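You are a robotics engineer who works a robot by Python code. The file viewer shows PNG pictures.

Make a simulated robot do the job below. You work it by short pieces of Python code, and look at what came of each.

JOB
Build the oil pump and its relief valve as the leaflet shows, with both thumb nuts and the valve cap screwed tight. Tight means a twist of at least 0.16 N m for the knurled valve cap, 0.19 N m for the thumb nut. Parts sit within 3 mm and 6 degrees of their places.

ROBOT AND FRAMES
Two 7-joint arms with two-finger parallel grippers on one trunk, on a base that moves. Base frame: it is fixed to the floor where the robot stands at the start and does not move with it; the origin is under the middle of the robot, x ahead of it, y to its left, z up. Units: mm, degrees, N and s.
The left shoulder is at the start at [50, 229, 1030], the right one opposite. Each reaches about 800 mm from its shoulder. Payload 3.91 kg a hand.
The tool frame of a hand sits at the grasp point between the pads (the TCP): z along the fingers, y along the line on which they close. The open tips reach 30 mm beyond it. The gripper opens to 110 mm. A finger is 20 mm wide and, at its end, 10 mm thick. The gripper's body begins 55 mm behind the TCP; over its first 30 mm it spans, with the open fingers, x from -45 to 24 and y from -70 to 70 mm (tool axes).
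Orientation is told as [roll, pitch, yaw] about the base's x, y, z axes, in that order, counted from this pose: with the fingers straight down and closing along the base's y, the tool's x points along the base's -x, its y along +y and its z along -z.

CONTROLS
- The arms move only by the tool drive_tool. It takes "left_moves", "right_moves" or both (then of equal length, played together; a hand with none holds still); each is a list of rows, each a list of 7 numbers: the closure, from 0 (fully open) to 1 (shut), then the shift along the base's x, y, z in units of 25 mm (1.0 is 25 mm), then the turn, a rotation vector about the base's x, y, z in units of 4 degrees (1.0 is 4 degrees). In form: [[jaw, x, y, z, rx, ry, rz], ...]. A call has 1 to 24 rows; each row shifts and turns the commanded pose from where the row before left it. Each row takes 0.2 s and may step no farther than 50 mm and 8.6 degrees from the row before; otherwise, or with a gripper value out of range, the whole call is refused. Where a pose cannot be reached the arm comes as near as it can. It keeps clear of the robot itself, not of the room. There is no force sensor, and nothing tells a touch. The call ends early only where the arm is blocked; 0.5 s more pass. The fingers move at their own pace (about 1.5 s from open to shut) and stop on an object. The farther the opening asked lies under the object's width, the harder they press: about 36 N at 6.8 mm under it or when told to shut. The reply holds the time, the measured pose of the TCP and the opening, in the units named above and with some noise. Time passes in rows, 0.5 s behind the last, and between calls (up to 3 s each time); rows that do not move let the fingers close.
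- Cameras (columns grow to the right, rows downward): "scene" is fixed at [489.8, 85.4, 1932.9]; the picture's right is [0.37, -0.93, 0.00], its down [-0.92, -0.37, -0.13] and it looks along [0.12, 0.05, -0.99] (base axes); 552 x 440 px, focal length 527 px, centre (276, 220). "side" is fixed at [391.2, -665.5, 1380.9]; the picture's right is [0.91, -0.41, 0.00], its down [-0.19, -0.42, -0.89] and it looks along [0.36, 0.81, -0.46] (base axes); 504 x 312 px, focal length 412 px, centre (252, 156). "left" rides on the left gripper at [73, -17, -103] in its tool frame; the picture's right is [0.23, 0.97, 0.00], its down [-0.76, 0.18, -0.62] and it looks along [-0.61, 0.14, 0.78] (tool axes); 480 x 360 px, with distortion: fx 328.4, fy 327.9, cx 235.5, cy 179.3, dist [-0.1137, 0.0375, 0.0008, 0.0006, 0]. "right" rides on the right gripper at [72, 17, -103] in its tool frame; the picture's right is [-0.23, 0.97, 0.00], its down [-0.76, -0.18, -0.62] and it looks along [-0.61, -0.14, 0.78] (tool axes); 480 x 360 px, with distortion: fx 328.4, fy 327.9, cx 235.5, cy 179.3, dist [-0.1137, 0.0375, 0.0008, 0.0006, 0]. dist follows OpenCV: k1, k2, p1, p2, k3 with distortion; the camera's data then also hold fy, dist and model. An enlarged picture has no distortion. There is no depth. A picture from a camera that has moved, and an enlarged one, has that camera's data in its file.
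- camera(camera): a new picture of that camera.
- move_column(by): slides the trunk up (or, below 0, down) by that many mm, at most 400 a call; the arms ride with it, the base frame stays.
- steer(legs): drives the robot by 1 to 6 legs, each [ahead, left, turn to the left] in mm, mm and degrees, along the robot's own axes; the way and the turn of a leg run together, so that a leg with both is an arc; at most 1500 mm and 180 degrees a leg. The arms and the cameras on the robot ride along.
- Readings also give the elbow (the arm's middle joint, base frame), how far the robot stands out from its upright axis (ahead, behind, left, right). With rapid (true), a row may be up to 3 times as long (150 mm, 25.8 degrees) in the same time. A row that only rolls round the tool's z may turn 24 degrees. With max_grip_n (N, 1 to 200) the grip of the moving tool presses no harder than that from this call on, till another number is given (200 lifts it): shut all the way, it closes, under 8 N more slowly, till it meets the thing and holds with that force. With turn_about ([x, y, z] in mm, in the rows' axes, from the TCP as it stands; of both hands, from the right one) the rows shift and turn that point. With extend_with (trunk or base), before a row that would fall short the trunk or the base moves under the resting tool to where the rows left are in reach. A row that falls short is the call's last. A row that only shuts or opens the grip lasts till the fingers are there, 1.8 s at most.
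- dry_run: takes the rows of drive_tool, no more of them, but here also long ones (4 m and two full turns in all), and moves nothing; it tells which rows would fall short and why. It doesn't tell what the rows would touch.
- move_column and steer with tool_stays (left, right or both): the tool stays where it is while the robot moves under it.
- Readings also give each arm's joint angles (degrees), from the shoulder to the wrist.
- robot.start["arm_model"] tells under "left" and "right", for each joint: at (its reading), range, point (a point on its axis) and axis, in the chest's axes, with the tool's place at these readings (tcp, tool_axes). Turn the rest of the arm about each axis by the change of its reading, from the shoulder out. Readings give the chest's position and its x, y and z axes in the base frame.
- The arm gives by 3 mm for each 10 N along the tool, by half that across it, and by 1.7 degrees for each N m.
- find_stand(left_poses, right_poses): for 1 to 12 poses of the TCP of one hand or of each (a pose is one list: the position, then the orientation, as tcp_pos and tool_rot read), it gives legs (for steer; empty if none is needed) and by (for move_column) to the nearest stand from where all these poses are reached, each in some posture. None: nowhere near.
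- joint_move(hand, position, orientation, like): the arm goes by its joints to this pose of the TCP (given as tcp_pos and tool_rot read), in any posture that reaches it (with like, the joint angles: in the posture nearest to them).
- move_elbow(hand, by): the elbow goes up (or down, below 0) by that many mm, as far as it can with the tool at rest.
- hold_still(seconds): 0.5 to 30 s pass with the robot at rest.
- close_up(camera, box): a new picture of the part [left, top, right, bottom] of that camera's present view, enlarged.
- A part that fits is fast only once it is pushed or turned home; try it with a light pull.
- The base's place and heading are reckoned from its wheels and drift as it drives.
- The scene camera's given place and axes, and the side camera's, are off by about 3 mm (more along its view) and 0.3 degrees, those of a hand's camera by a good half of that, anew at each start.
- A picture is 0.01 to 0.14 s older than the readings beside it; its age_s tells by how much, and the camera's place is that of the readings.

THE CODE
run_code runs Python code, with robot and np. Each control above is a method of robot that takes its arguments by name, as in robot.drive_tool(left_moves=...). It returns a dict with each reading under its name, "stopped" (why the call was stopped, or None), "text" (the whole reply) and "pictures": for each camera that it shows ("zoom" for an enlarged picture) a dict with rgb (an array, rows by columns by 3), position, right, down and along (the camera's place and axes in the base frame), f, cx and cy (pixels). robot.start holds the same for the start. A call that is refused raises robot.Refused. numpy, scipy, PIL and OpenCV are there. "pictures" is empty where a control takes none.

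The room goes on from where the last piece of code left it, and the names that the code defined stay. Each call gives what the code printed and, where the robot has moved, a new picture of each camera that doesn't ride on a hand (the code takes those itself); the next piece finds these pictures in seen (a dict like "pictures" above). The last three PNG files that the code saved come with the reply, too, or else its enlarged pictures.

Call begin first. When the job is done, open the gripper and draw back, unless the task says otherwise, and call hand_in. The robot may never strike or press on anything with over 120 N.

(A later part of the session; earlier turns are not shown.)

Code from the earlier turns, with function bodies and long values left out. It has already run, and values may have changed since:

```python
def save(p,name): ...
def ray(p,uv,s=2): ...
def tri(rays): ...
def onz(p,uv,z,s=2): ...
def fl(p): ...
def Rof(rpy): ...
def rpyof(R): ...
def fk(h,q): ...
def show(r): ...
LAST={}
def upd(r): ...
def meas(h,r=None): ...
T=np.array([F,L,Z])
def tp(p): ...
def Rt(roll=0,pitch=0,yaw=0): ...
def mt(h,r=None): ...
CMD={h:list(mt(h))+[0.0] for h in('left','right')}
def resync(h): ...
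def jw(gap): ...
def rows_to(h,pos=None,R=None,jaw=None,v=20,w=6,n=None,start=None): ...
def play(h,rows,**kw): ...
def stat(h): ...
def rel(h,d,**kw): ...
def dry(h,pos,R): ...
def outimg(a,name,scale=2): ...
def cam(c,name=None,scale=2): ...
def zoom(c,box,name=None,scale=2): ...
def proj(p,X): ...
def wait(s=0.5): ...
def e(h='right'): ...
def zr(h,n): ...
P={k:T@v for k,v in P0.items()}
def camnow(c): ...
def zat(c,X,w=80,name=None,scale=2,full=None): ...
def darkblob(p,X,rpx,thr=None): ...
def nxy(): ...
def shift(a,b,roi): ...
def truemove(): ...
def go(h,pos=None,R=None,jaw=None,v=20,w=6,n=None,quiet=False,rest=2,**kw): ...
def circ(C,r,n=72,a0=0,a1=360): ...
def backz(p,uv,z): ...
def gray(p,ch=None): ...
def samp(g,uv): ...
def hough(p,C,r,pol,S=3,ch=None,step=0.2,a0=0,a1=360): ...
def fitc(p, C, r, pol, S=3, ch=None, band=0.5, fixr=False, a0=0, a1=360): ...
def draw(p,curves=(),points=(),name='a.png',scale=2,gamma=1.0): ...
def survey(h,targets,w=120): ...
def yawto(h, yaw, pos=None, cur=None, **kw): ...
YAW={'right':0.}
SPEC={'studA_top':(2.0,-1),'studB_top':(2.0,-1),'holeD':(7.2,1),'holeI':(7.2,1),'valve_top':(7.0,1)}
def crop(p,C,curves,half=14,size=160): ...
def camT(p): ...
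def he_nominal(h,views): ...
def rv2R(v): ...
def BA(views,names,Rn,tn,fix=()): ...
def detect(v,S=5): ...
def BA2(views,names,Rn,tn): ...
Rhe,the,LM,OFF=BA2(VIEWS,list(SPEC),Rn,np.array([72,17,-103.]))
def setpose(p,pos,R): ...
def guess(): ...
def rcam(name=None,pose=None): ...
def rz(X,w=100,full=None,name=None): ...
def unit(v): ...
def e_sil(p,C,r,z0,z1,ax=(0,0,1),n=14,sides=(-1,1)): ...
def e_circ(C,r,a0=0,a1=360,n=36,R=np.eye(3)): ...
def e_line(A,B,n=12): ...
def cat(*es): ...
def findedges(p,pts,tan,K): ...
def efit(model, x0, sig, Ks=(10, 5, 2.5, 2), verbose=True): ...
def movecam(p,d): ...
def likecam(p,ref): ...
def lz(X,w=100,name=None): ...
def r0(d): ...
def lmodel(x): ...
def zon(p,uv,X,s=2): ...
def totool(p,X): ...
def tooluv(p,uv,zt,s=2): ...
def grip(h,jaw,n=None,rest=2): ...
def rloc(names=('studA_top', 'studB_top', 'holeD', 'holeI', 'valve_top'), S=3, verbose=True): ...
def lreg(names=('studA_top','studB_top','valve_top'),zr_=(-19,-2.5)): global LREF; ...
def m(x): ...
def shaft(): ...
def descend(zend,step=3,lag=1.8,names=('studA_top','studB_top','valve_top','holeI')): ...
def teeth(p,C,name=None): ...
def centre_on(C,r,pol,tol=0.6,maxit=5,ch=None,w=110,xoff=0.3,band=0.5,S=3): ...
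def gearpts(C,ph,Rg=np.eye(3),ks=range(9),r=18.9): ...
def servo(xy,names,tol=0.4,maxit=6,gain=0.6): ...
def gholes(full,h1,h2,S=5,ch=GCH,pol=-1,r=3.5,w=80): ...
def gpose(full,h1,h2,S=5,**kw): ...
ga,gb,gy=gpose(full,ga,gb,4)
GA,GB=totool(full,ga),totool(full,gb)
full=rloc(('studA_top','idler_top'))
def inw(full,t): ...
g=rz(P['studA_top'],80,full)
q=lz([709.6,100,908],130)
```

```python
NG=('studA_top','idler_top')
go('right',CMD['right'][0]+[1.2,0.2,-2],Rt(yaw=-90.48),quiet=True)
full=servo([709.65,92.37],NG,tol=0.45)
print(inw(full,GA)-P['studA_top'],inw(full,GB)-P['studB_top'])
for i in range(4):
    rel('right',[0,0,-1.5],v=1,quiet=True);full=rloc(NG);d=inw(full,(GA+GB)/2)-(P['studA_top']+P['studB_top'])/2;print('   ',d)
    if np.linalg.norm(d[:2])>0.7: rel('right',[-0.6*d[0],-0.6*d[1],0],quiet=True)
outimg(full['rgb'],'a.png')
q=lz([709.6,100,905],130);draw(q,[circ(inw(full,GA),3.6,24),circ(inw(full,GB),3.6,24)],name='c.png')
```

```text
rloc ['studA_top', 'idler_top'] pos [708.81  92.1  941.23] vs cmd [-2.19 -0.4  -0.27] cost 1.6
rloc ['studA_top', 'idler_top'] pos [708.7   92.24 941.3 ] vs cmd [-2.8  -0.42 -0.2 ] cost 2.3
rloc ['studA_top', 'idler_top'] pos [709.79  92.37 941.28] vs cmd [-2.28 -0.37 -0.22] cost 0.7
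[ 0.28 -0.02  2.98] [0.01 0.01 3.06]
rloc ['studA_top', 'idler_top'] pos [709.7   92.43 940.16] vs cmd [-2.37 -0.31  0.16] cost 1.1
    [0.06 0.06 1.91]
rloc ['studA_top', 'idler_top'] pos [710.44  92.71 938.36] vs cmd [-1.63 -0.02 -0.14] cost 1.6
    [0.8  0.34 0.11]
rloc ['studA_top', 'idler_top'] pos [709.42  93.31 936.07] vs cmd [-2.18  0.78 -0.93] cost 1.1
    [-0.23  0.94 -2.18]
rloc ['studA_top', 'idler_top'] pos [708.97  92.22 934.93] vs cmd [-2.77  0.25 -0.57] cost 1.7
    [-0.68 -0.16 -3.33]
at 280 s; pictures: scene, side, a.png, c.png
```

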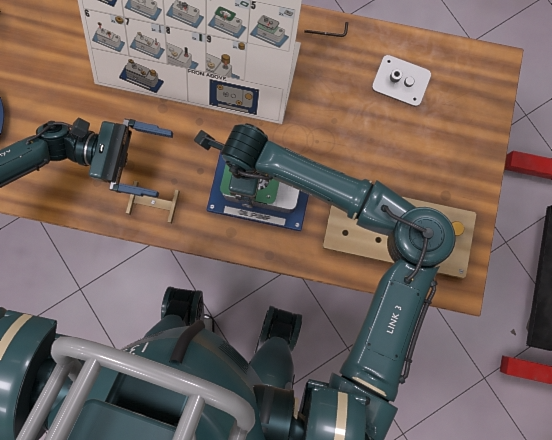

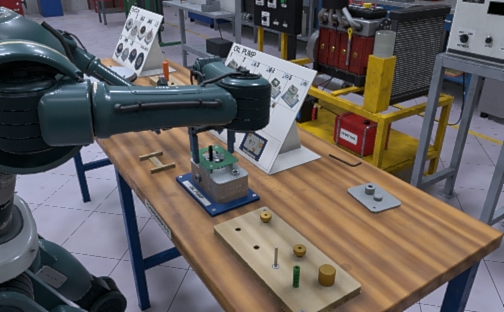

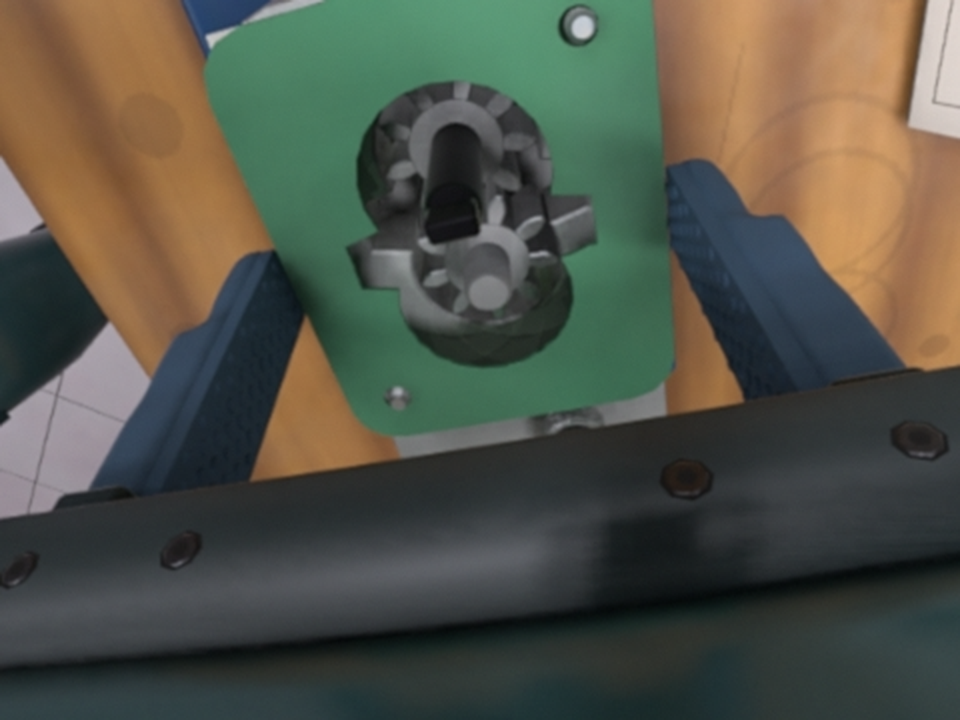

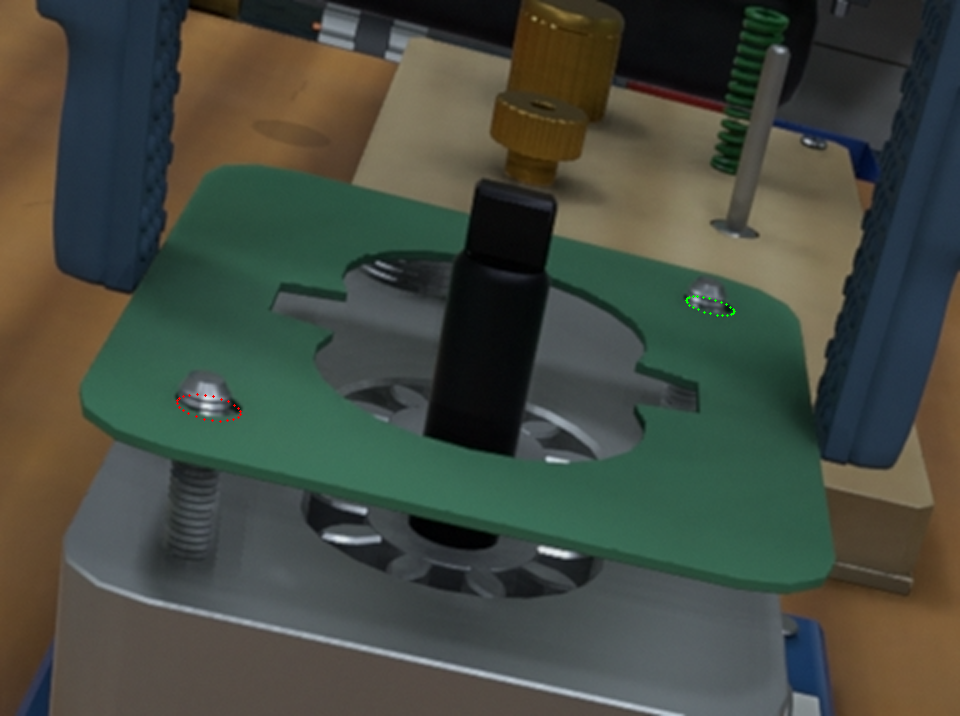

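```python
rel('right',[0.3,0.1,0],quiet=True)
while CMD['right'][0][2]>918.6:
    rel('right',[0,0,-min(2.5,CMD['right'][0][2]-918.5)],v=1.25,quiet=True);full=rloc(NG,verbose=False);d=inw(full,(GA+GB)/2)-(P['studA_top']+P['studB_top'])/2;print('   ',d,LAST['right_finger_gap'])
    if np.linalg.norm(d[:2])>0.6: rel('right',[-0.5*d[0],-0.5*d[1],0],quiet=True)
outimg(full['rgb'],'a.png')
q=lz([709.6,100,895],130);draw(q,[circ(inw(full,GA),3.6,24),circ(inw(full,GB),3.6,24)],name='c.png')
```

```text
[ 0.49 -0.72 -5.45] 87.8
    [ 0.01 -0.75 -8.19] 87.8
    [ 0.68 -0.46 -9.69] 87.8
    [ -0.64   0.32 -13.15] 87.8
    [ -0.54   0.14 -14.22] 87.8
    [  0.32   0.42 -16.93] 87.8
    [  0.23   0.38 -19.17] 87.8
at 290 s; pictures: scene, side, a.png, c.png
```

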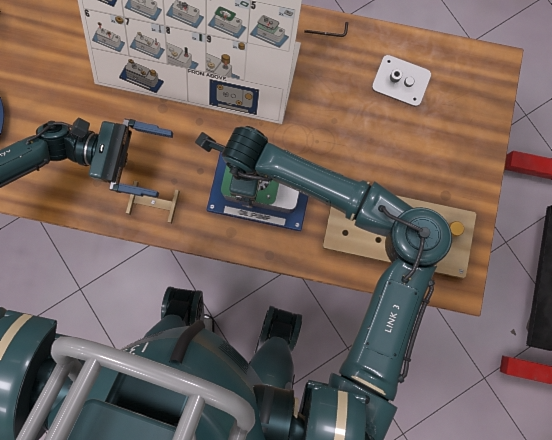

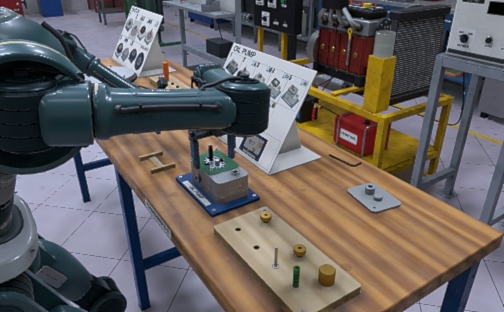

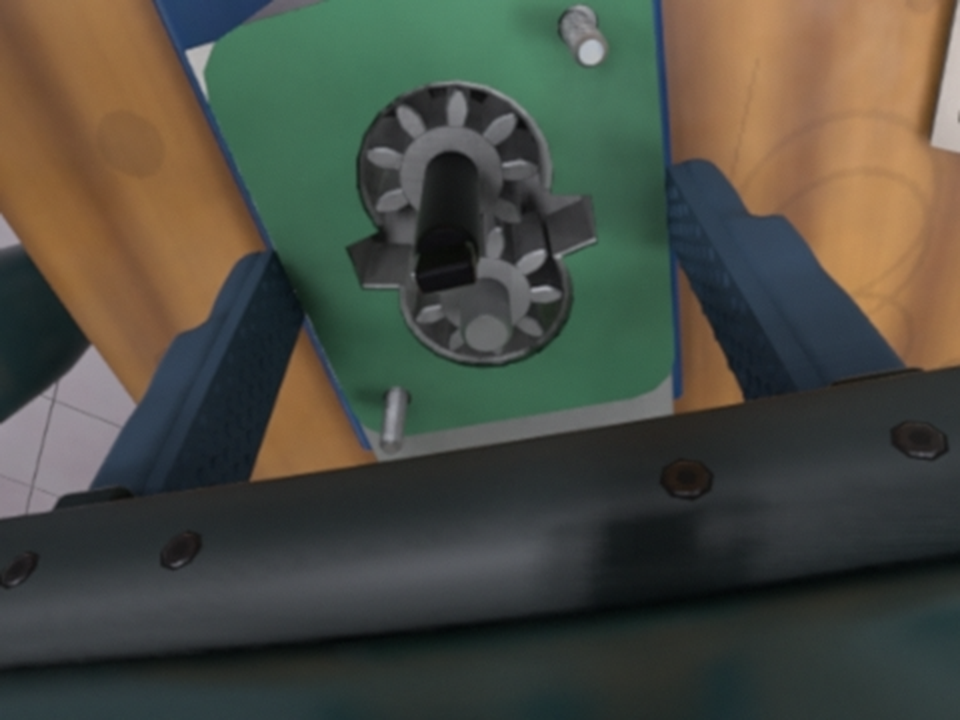

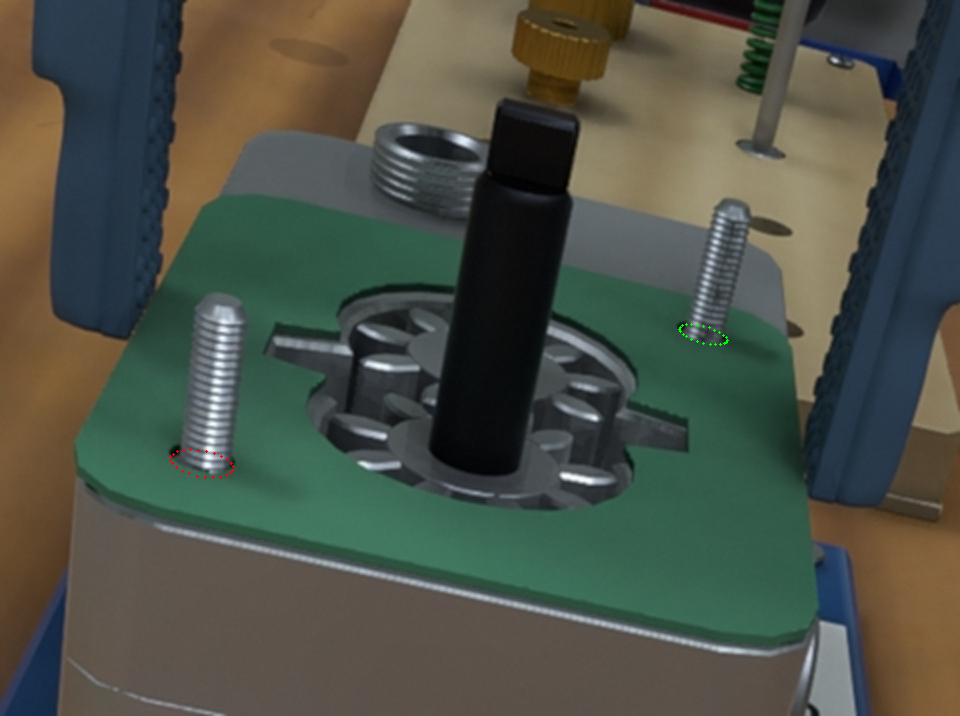

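```python
rel('right',[0,0,-0.8],quiet=True)
grip('right',jw(100),rest=3)
rel('right',[0,0,65],v=10,quiet=True)
yawto('right',0,[700,90,990])
go('right',R=Rt(),quiet=True)
full=rloc(('studA_top','studB_top','valve_top','idler_top'));g=rz([709.6,93,890],230,full,'a.png')
lreg();q=lz([709.6,100,895],130,'b.png')
print(LAST['text'])
dry('right',[1005,-160,900],Rt(yaw=-10))
```

```text
gap 100.6
right pos [698.57  90.47 992.4 ] rpy [ 0.2 -0.2  0. ] err [-1.43  0.47  2.4 ] [ 0.2 -0.2 -0.1] gap 100.6 q [89.7, 17.9, -89.6, 96.2, -90.4, 90.1, -101.9]
rloc ['studA_top', 'studB_top', 'valve_top', 'idler_top'] pos [698.37  89.92 989.53] vs cmd [-1.63 -0.08 -0.47] cost 2.3
  fit [-0.82  3.14  2.01  0.18 -0.    0.09] inl 80/114
time: 297.3
left_tcp_pos: [638.4, 401.9, 934.1]
left_tool_rot: [-15.2, 89.9, 84.2]
left_finger_gap: 110.1
left_joint angles: [70.9, 58.7, -110.0, 85.8, 11.3, 64.8, -131.2]
left_elbow: [382.4, 665.9, 1117.3]
right_tcp_pos: [673.7, 205.7, 992.4]
right_tool_rot: [0.2, -0.3, 9.4]
right_finger_gap: 100.6
right_joint angles: [89.7, 17.9, -89.6, 96.2, -90.4, 90.1, -101.7]
right_elbow: [641.7, -95.8, 1179.2]
right joints allow a turn about the tool's z of: [270.0, -70.0]
trunk travel left (down, up): [-400.0, 103.0]
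robot x, y, heading: [243.4, 150.5, 9.6]
stands out: [499.0, 295.0, 549.0, 358.0]
chest position: [244.5, 149.8, 1180.6]
chest axes: [[0.9865, 0.1636, 0.0], [-0.1636, 0.9865, 0.0], [0.0, 0.0, 1.0]]
right hand would fall short: row 7, 8, 9 (row 7: the arm is stretched; short by 15.0 mm and 0.0 degrees; no clear posture reaches the last pose from here; it does with the base 200.0 mm ahead and 0.0 to the left; with extend_with the robot looks for a place from which the rows are in reach)
at 297 s; pictures: scene, side, a.png, b.png
```

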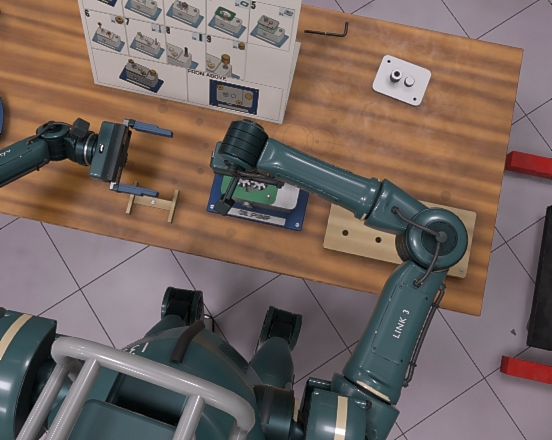

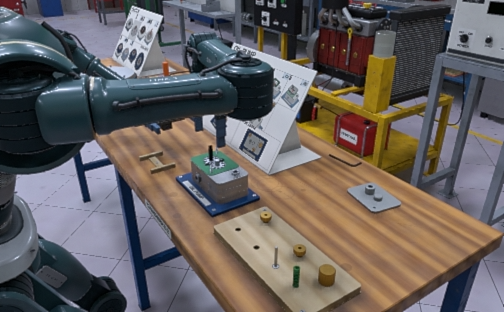

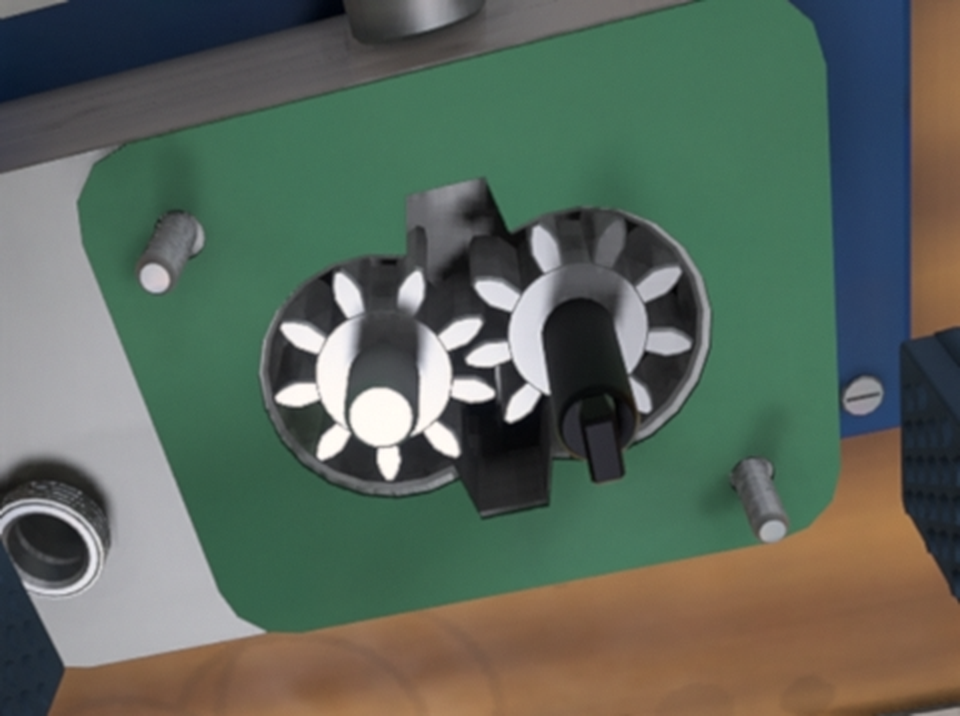

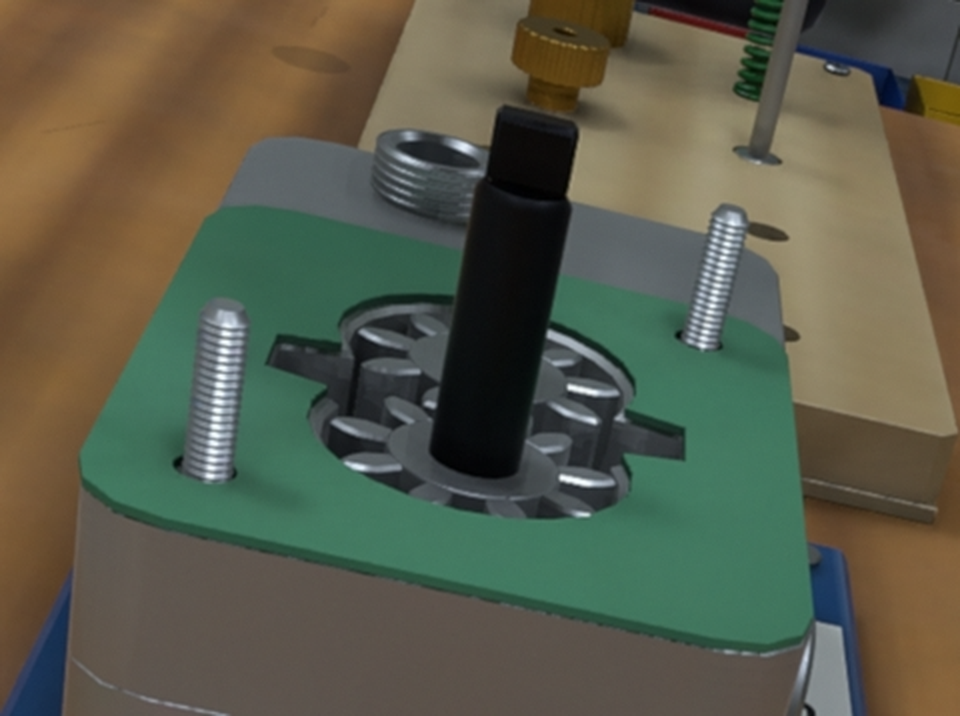

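```python
a=zoom('side',[0,100,220,312],'a.png')
b=zoom('scene',[100,230,360,440],'b.png')
# look back at the trunk with the right hand camera
yawto('right',-180,[690,60,1000],quiet=True)
go('right',[680,40,1010],rv2R([0,35,0])@Rt(yaw=180))
c=rcam('c.png')
```

```text
right pos [ 676.39   40.87 1012.5 ] rpy [  0.1 -35.  179.9] err [-3.61  0.87  2.5 ] [-0.08  0.   -0.04] gap 100.6 q [89.5, 19.1, -91.4, 78.2, -59.5, 105.7, 62.9]
at 305 s; pictures: scene, side, a.png, b.png, c.png
```

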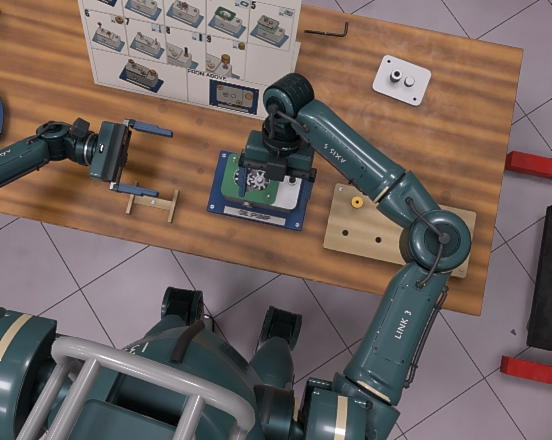

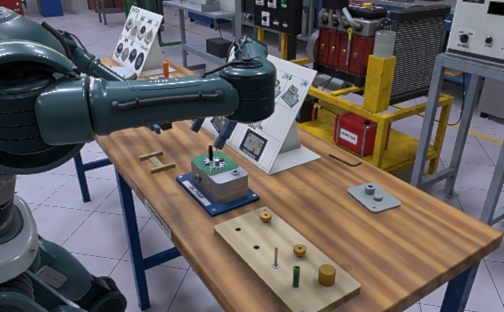

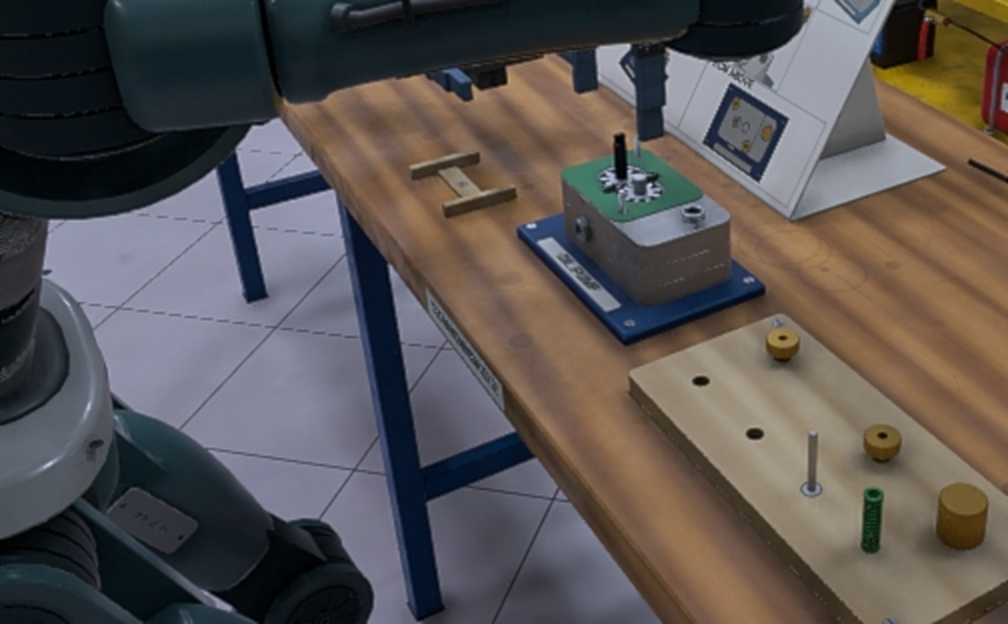

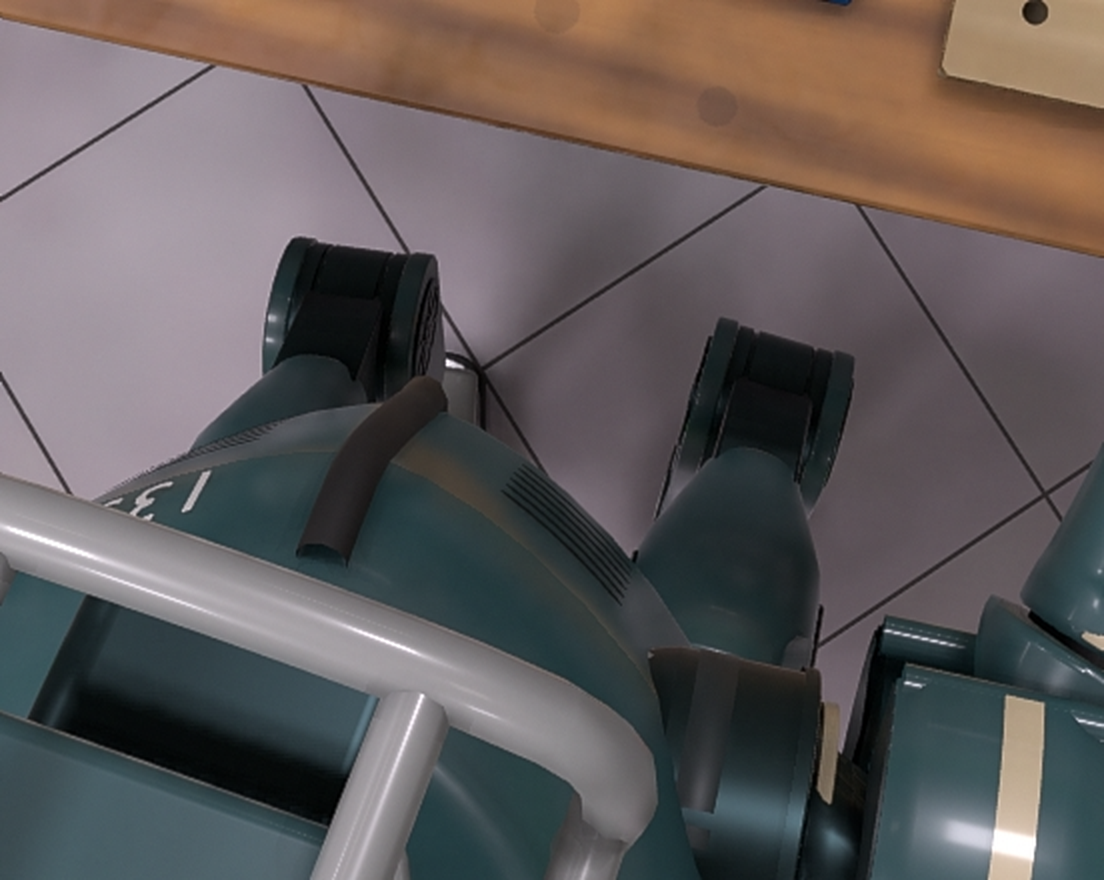

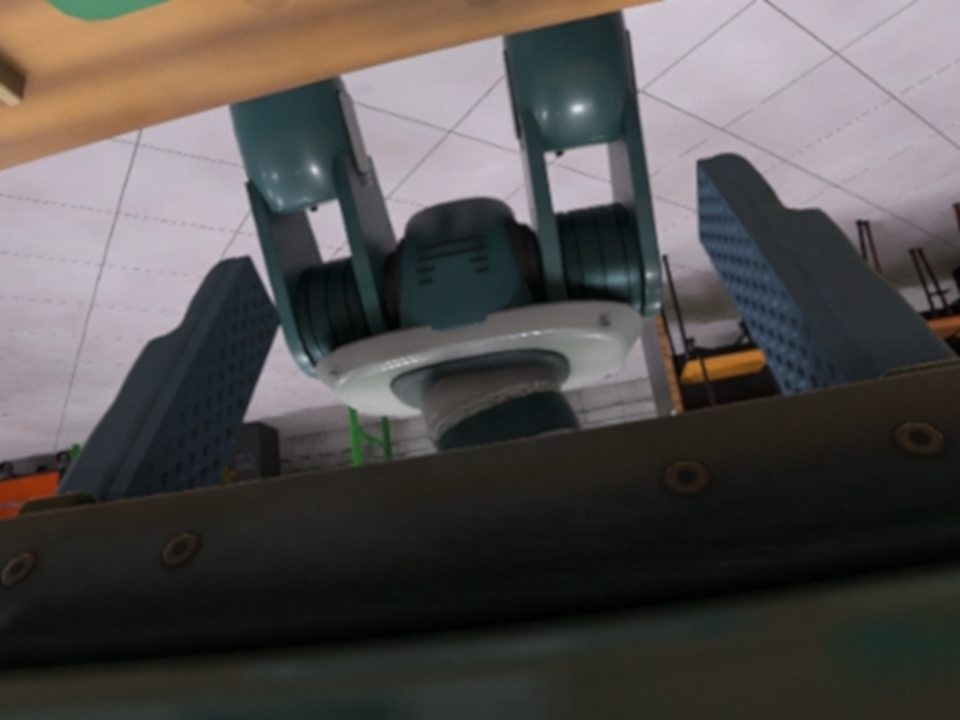

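```python
print('pelvis',tri([ray(a,(106,405)),ray(c,(460,322))]))
print('pelvis2',tri([ray(a,(95,448)),ray(c,(604,320))]))
for l_ in (60,110,160):
    o,d=ray(a,(110,420));print(l_,o+d*(l_-o[1])/d[1])
print('knee',tri([ray(a,(372,590)),ray(b,(790,335))]), tri([ray(a,(372,590)),ray(b,(370,248))]))
print('chest',onz(b,(430,378),1100),onz(b,(430,378),1200))
print('edge',onz(b,(600,157),818),onz(b,(100,40),818), T@np.r_[LAST['robot x, y, heading'][:2],0])
yawto('right',-180,[690,40,1020],quiet=True);go('right',R=Rt(yaw=180),quiet=True)
yawto('right',-99,[720,-120,1020])
```

```text
pelvis (array([278.03, 100.84, 849.94]), [12.73, 12.73])
pelvis2 (array([267.88, -11.31, 880.52]), [0.93, 0.93])
60 [280.21  60.   849.49]
110 [280.56 110.   815.49]
160 [280.91 160.   781.48]
knee (array([434.71, -26.3 , 685.11]), [24.42, 24.42]) (array([455.29, 250.17, 419.18]), [8.19, 8.19])
chest [ 427.93  107.19 1100.  ] [ 436.25   94.63 1200.  ]
edge [529.03  83.96 818.  ] [533.45 344.67 818.  ] [265.09 107.8    0.  ]
right pos [ 716.74 -118.69 1024.  ] rpy [  0.1   0.2 -98.7] err [-3.26  1.31  4.  ] [ 0.18 -0.13  0.3 ] gap 100.6 q [99.0, 50.6, -95.7, 105.1, -84.2, 89.4, -27.4]
at 310 s; pictures: scene, side
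```

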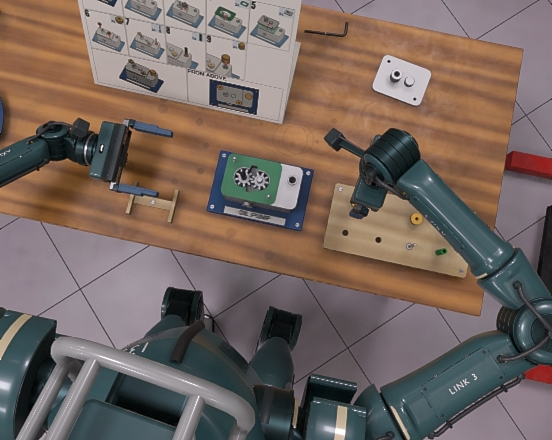

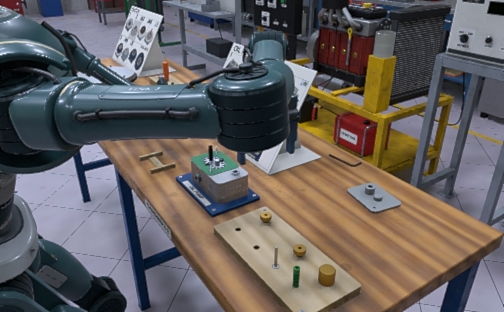

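```python
r=upd(robot.steer(legs=[[135,0,0]],tool_stays='left'));print(r['text'])
def resync(h):
    p,R=mt(h);CMD[h][0]=p-(OFF if h=='right' else 0);CMD[h][1]=R
resync('right');resync('left');stat('right');stat('left')
dry('right',[1006,-175,848],Rt(yaw=-99.5))
```

```text
time: 313.2
left_tcp_pos: [636.7, 402.2, 935.2]
left_tool_rot: [-5.9, 89.9, 93.8]
left_finger_gap: 110.1
left_joint angles: [62.8, 76.6, -110.7, 111.6, 5.7, 55.8, -140.6]
left_elbow: [414.2, 712.8, 1133.8]
right_tcp_pos: [860.5, 26.8, 1022.8]
right_tool_rot: [0.1, 0.1, -89.1]
right_finger_gap: 100.6
right_joint angles: [99.0, 50.6, -95.7, 105.1, -84.2, 89.5, -27.2]
right_elbow: [707.1, -231.0, 1214.1]
trunk travel left (down, up): [-402.0, 101.0]
robot x, y, heading: [381.4, 172.8, 9.6]
stands out: [518.0, 295.0, 591.0, 520.0]
chest position: [377.1, 172.1, 1179.6]
chest axes: [[0.9861, 0.1663, -0.0003], [-0.1663, 0.9861, 0.0001], [0.0003, 0.0, 1.0]]
right pos [ 852.92 -117.08 1022.8 ] rpy [  0.1   0.1 -98.7] err [0.15 0.57 1.92] [0. 0. 0.] gap 100.6 q [99.0, 50.6, -95.7, 105.1, -84.2, 89.5, -27.2]
left pos [694.86 290.39 935.2 ] rpy [-5.9 89.9 84.2] err [0. 0. 0.] [0. 0. 0.] gap 110.1 q [62.8, 76.6, -110.7, 111.6, 5.7, 55.8, -140.6]
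every row is in reach
at 313 s; pictures: scene, side
```

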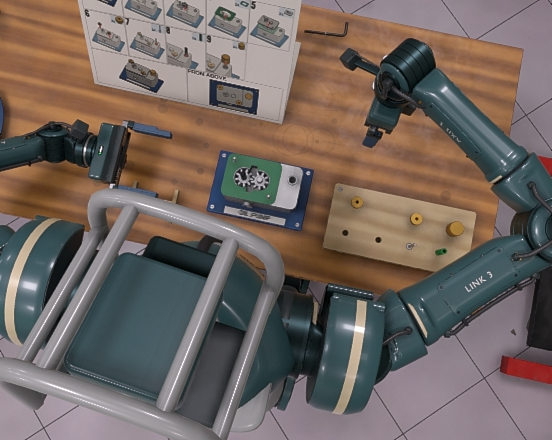

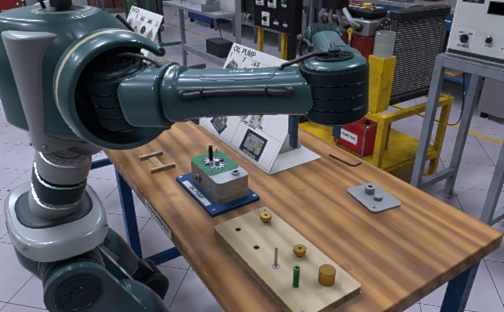

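```python
go('right',[1003,-174,900],Rt(yaw=-99.5),jaw=0,v=15);YAW['right']=-99.5
full=rcam('a.png')
ca=np.array([1042,-141,824.]);cb=np.array([969.5,-210.7,824.])
g=rz([1006,-175,825],260,full);draw(g,[circ(ca,3.6),circ(cb,3.6)],name='b.png')
q=zoom('side',[335,168,419,220],'c.png')
```

```text
right pos [1003.39 -174.27  903.6 ] rpy [ -0.1   0.3 -99.6] err [ 0.39 -0.27  3.6 ] [ 0.31  0.05 -0.1 ] gap 109.9 q [84.1, 31.3, -97.0, 53.2, -87.7, 78.8, -58.5]
at 317 s; pictures: scene, side, a.png, b.png, c.png
```

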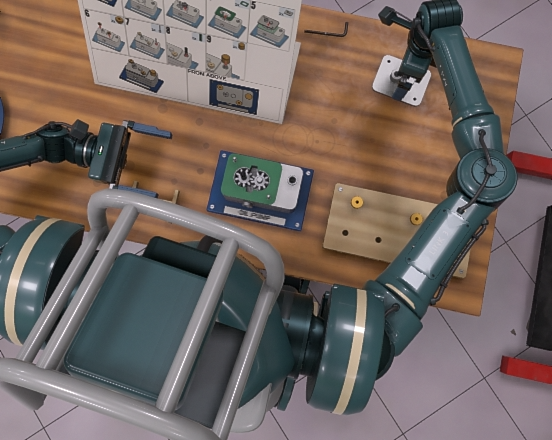

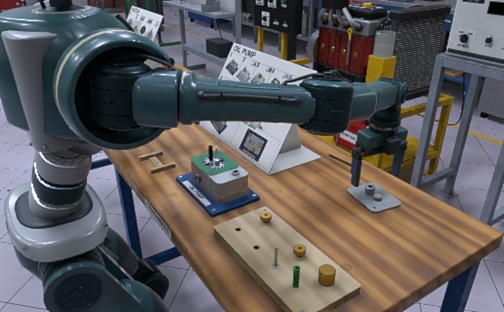

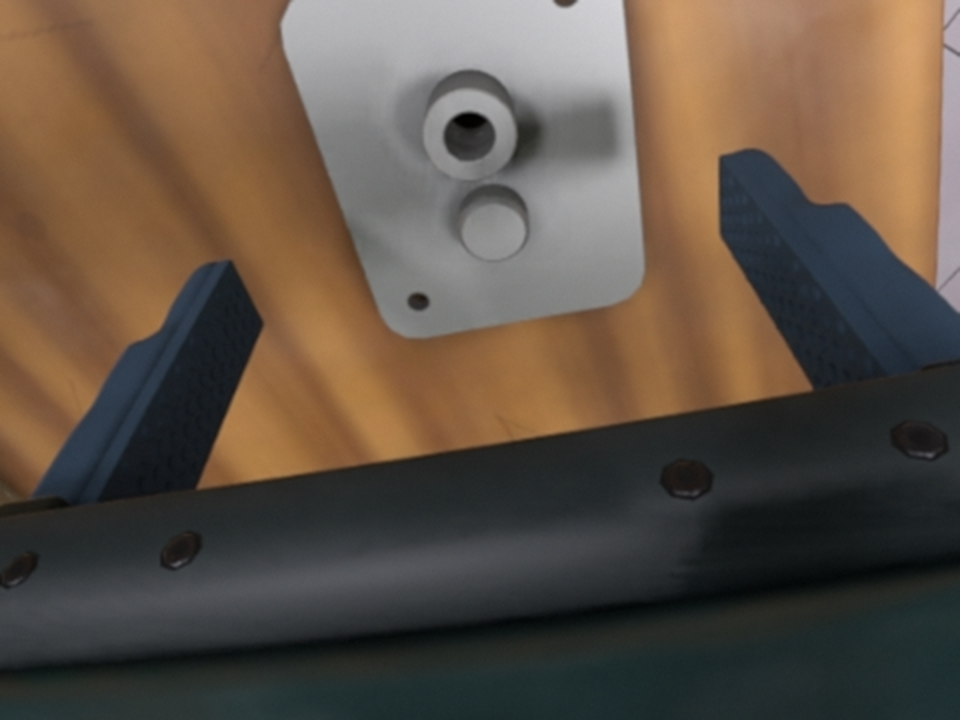

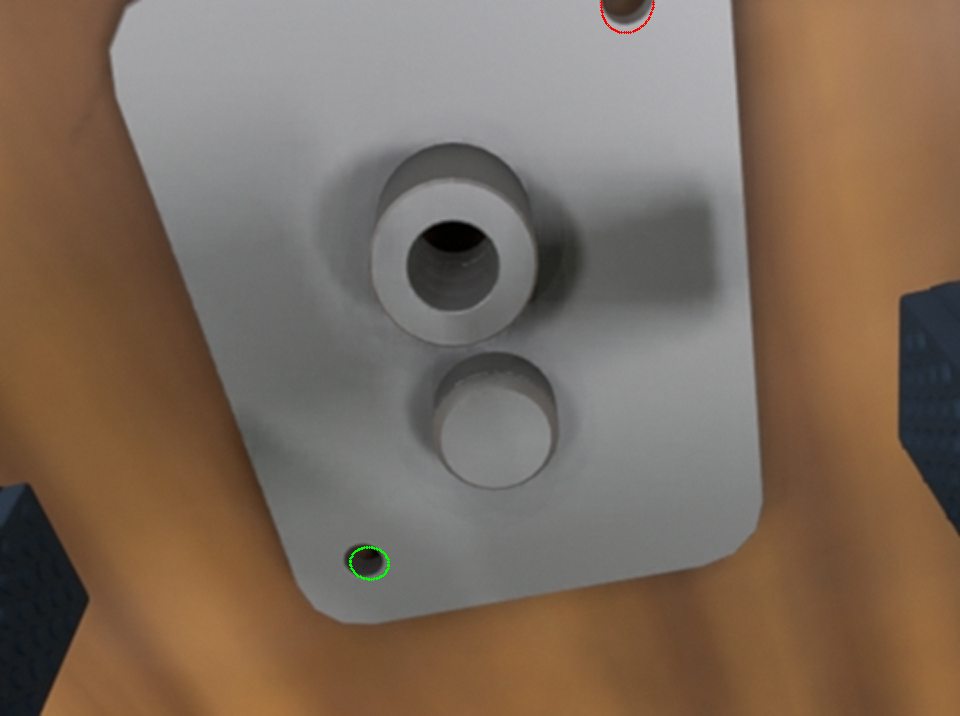

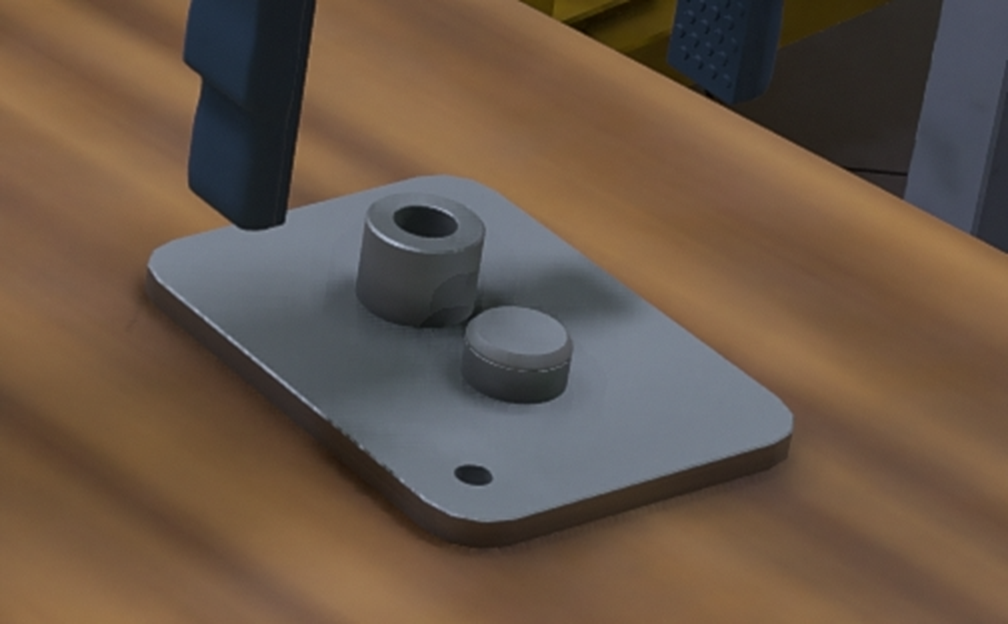

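```python
go('right',[1005,-173.5,868],v=8,quiet=True)
full=rcam();CK=dict(ch=None,pol=1,r=3.6)
ca,cb,cy=gpose(full,[1042,-139.5,824],[968.8,-210,824],4,**CK);cc=(ca+cb)/2
go('right',[cc[0],cc[1]-1,856],Rt(yaw=-90+cy),jaw=jw(100),v=5);YAW['right']=-90+cy
full=rcam('a.png');ca,cb,cy=gpose(full,ca,cb,4,**CK);cc=(ca+cb)/2
q=zoom('side',[335,168,419,220],'c.png')
```

```text
holes [1043.48 -140.44  823.17] [ 969.42 -210.72  823.17] mid [1006.45 -175.58  823.17] yaw -10.32 inl 0.9444444444444444 0.9861111111111112 mid in tool [-0.96  2.53 45.63]
right pos [1006.73 -177.88  858.6 ] rpy [  -0.2    0.2 -100.2] err [ 0.29 -1.3   2.6 ] [0.23 0.16 0.12] gap 100.9 q [79.6, 28.8, -97.3, 47.7, -88.2, 74.7, -60.8]
holes [1043.87 -139.92  822.92] [ 969.82 -210.21  822.92] mid [1006.85 -175.07  822.92] yaw -10.31 inl 0.7777777777777778 1.0 mid in tool [ 2.27  0.03 33.4 ]
at 320 s; pictures: scene, side, a.png, c.png
```

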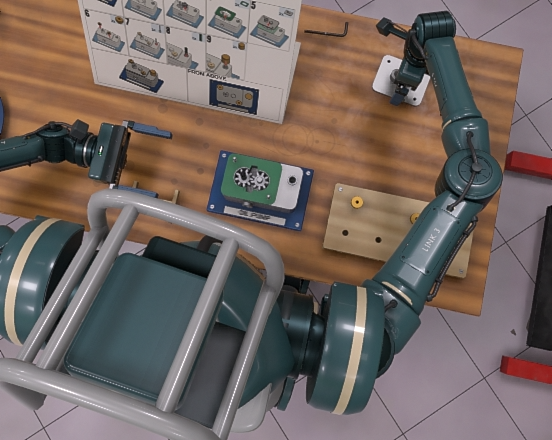

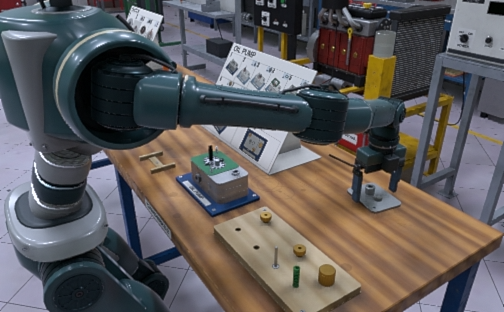

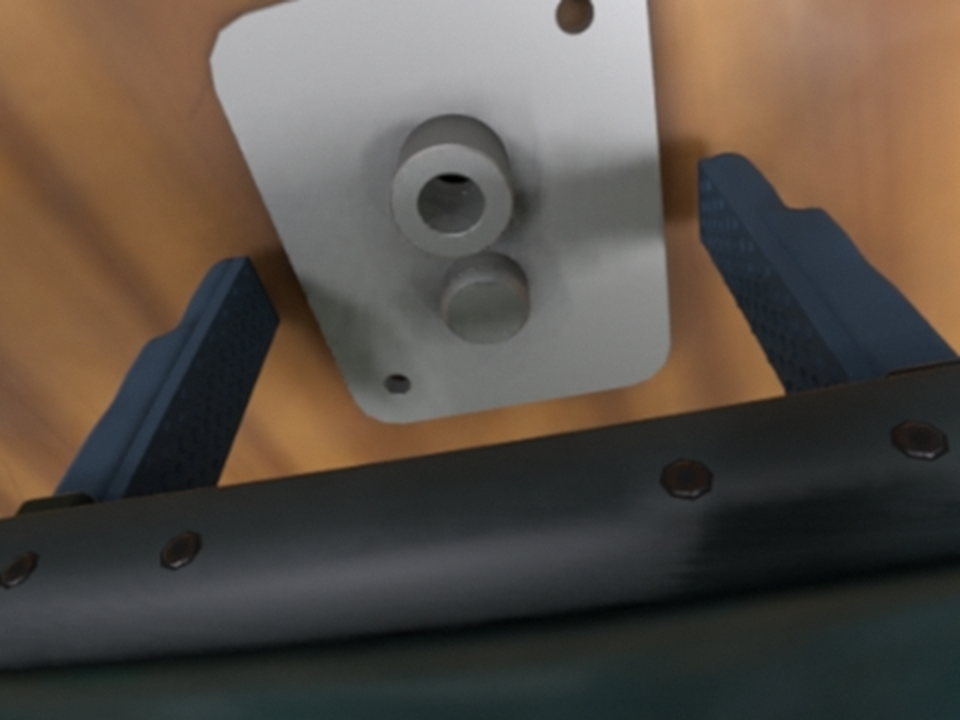

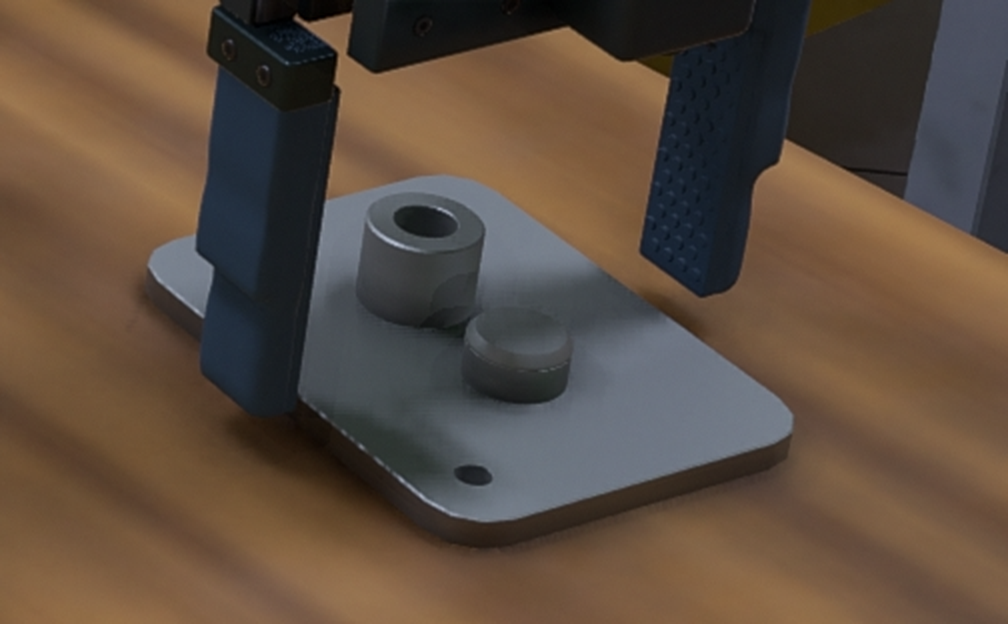

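```python
rel('right',[0.2,1.2,-7.8],v=2,quiet=True)
full=rcam();ca,cb,cy=gpose(full,ca,cb,4,**CK)
grip('right',jw(70),25,rest=5)
full=rcam();ca,cb,cy=gpose(full,ca,cb,4,**CK)
rel('right',[0,0,12],v=2,quiet=True)
full=rcam('a.png');ca,cb,cy=gpose(full,ca+[0,0,11],cb+[0,0,11],4,**CK)
CA,CB=totool(full,ca),totool(full,cb);print(CA,CB)
q=zoom('side',[335,165,419,217],'c.png')
```

```text
holes [1043.98 -140.25  823.56] [ 969.9  -210.51  823.56] mid [1006.94 -175.38  823.56] yaw -10.34 inl 1.0 1.0 mid in tool [-0.02  0.26 25.03]
gap 87.7
holes [1043.1  -140.68  824.4 ] [ 969.03 -210.95  824.4 ] mid [1006.07 -175.82  824.4 ] yaw -10.33 inl 0.9444444444444444 1.0 mid in tool [ 0.03 -0.07 24.06]
holes [1043.67 -140.53  836.23] [ 969.55 -210.75  836.23] mid [1006.61 -175.64  836.23] yaw -10.37 inl 0.8888888888888888 0.9722222222222222 mid in tool [ 0.03 -0.06 24.05]
[41.14 30.2  24.05] [-41.09 -30.32  24.05]
at 326 s; pictures: scene, side, a.png, c.png
```

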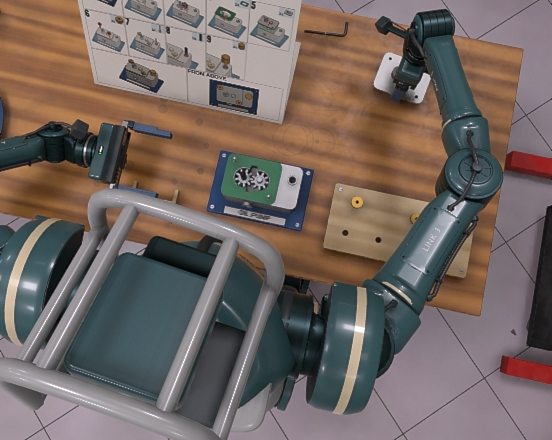

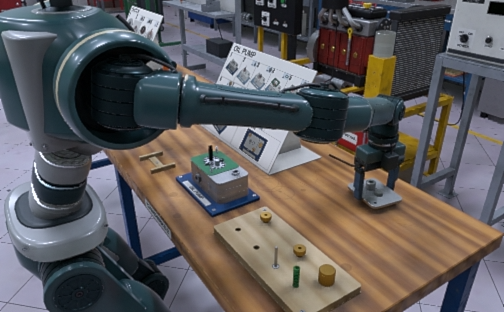

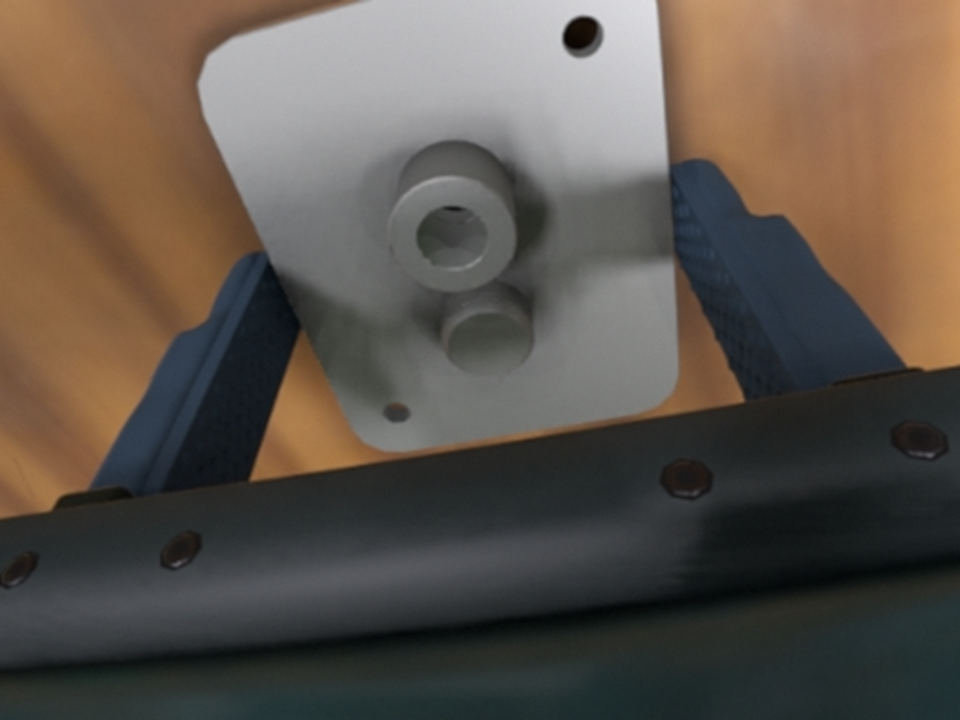

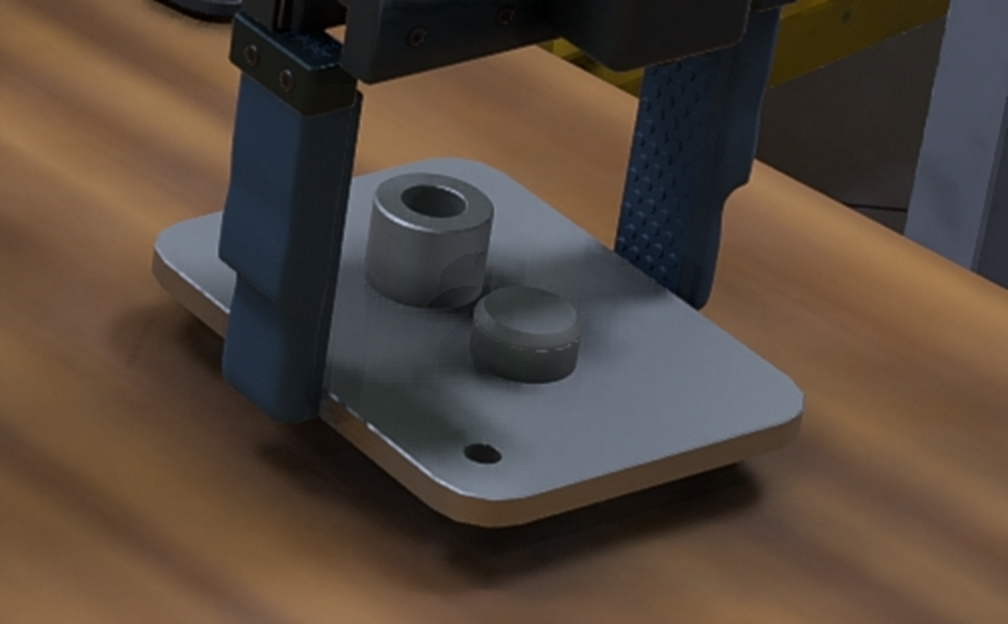

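```python
go('right',[990,-170,900],v=8,quiet=True)
go('right',[900,-130,980],Rt(yaw=-90.55),v=10);YAW['right']=-90.55
r=upd(robot.steer(legs=[[-135,0,0]],tool_stays='left'));print(r['stopped'],r['robot x, y, heading'],r['right_finger_gap'])
resync('right');resync('left');stat('right');stat('left')
go('right',[715,-20,980],Rt(yaw=-90.55),v=10,quiet=True)
go('right',[709.6,93.3,975],v=10)
full=rcam('a.png')
pl=cam('left','b.png')
```

```text
right pos [ 900.6 -129.   983.7] rpy [ -0.1   0.  -90.7] err [0.6 1.  3.7] [ 0.    0.1  -0.15] gap 87.7 q [93.2, 45.9, -96.2, 92.7, -87.9, 86.1, -42.7]
None [245.8, 154.8, 9.5] 87.7
right pos [ 764.51 -130.12  982.5 ] rpy [  0.    0.1 -91.1] err [0.15 0.57 1.92] [0. 0. 0.] gap 87.7 q [93.3, 45.9, -96.2, 92.6, -87.8, 86.2, -42.7]
left pos [694.92 289.56 934.3 ] rpy [-0.7 89.9 89.2] err [0. 0. 0.] [0. 0. 0.] gap 110.1 q [68.0, 59.0, -105.9, 85.5, 9.0, 64.6, -129.7]
right pos [707.89  95.18 977.5 ] rpy [ -0.1  -0.1 -90.5] err [-1.71  1.88  2.5 ] [-0.1   0.1   0.05] gap 87.7 q [91.4, 16.0, -94.8, 92.5, -88.8, 85.6, -13.3]
at 340 s; pictures: scene, side, a.png, b.png
```

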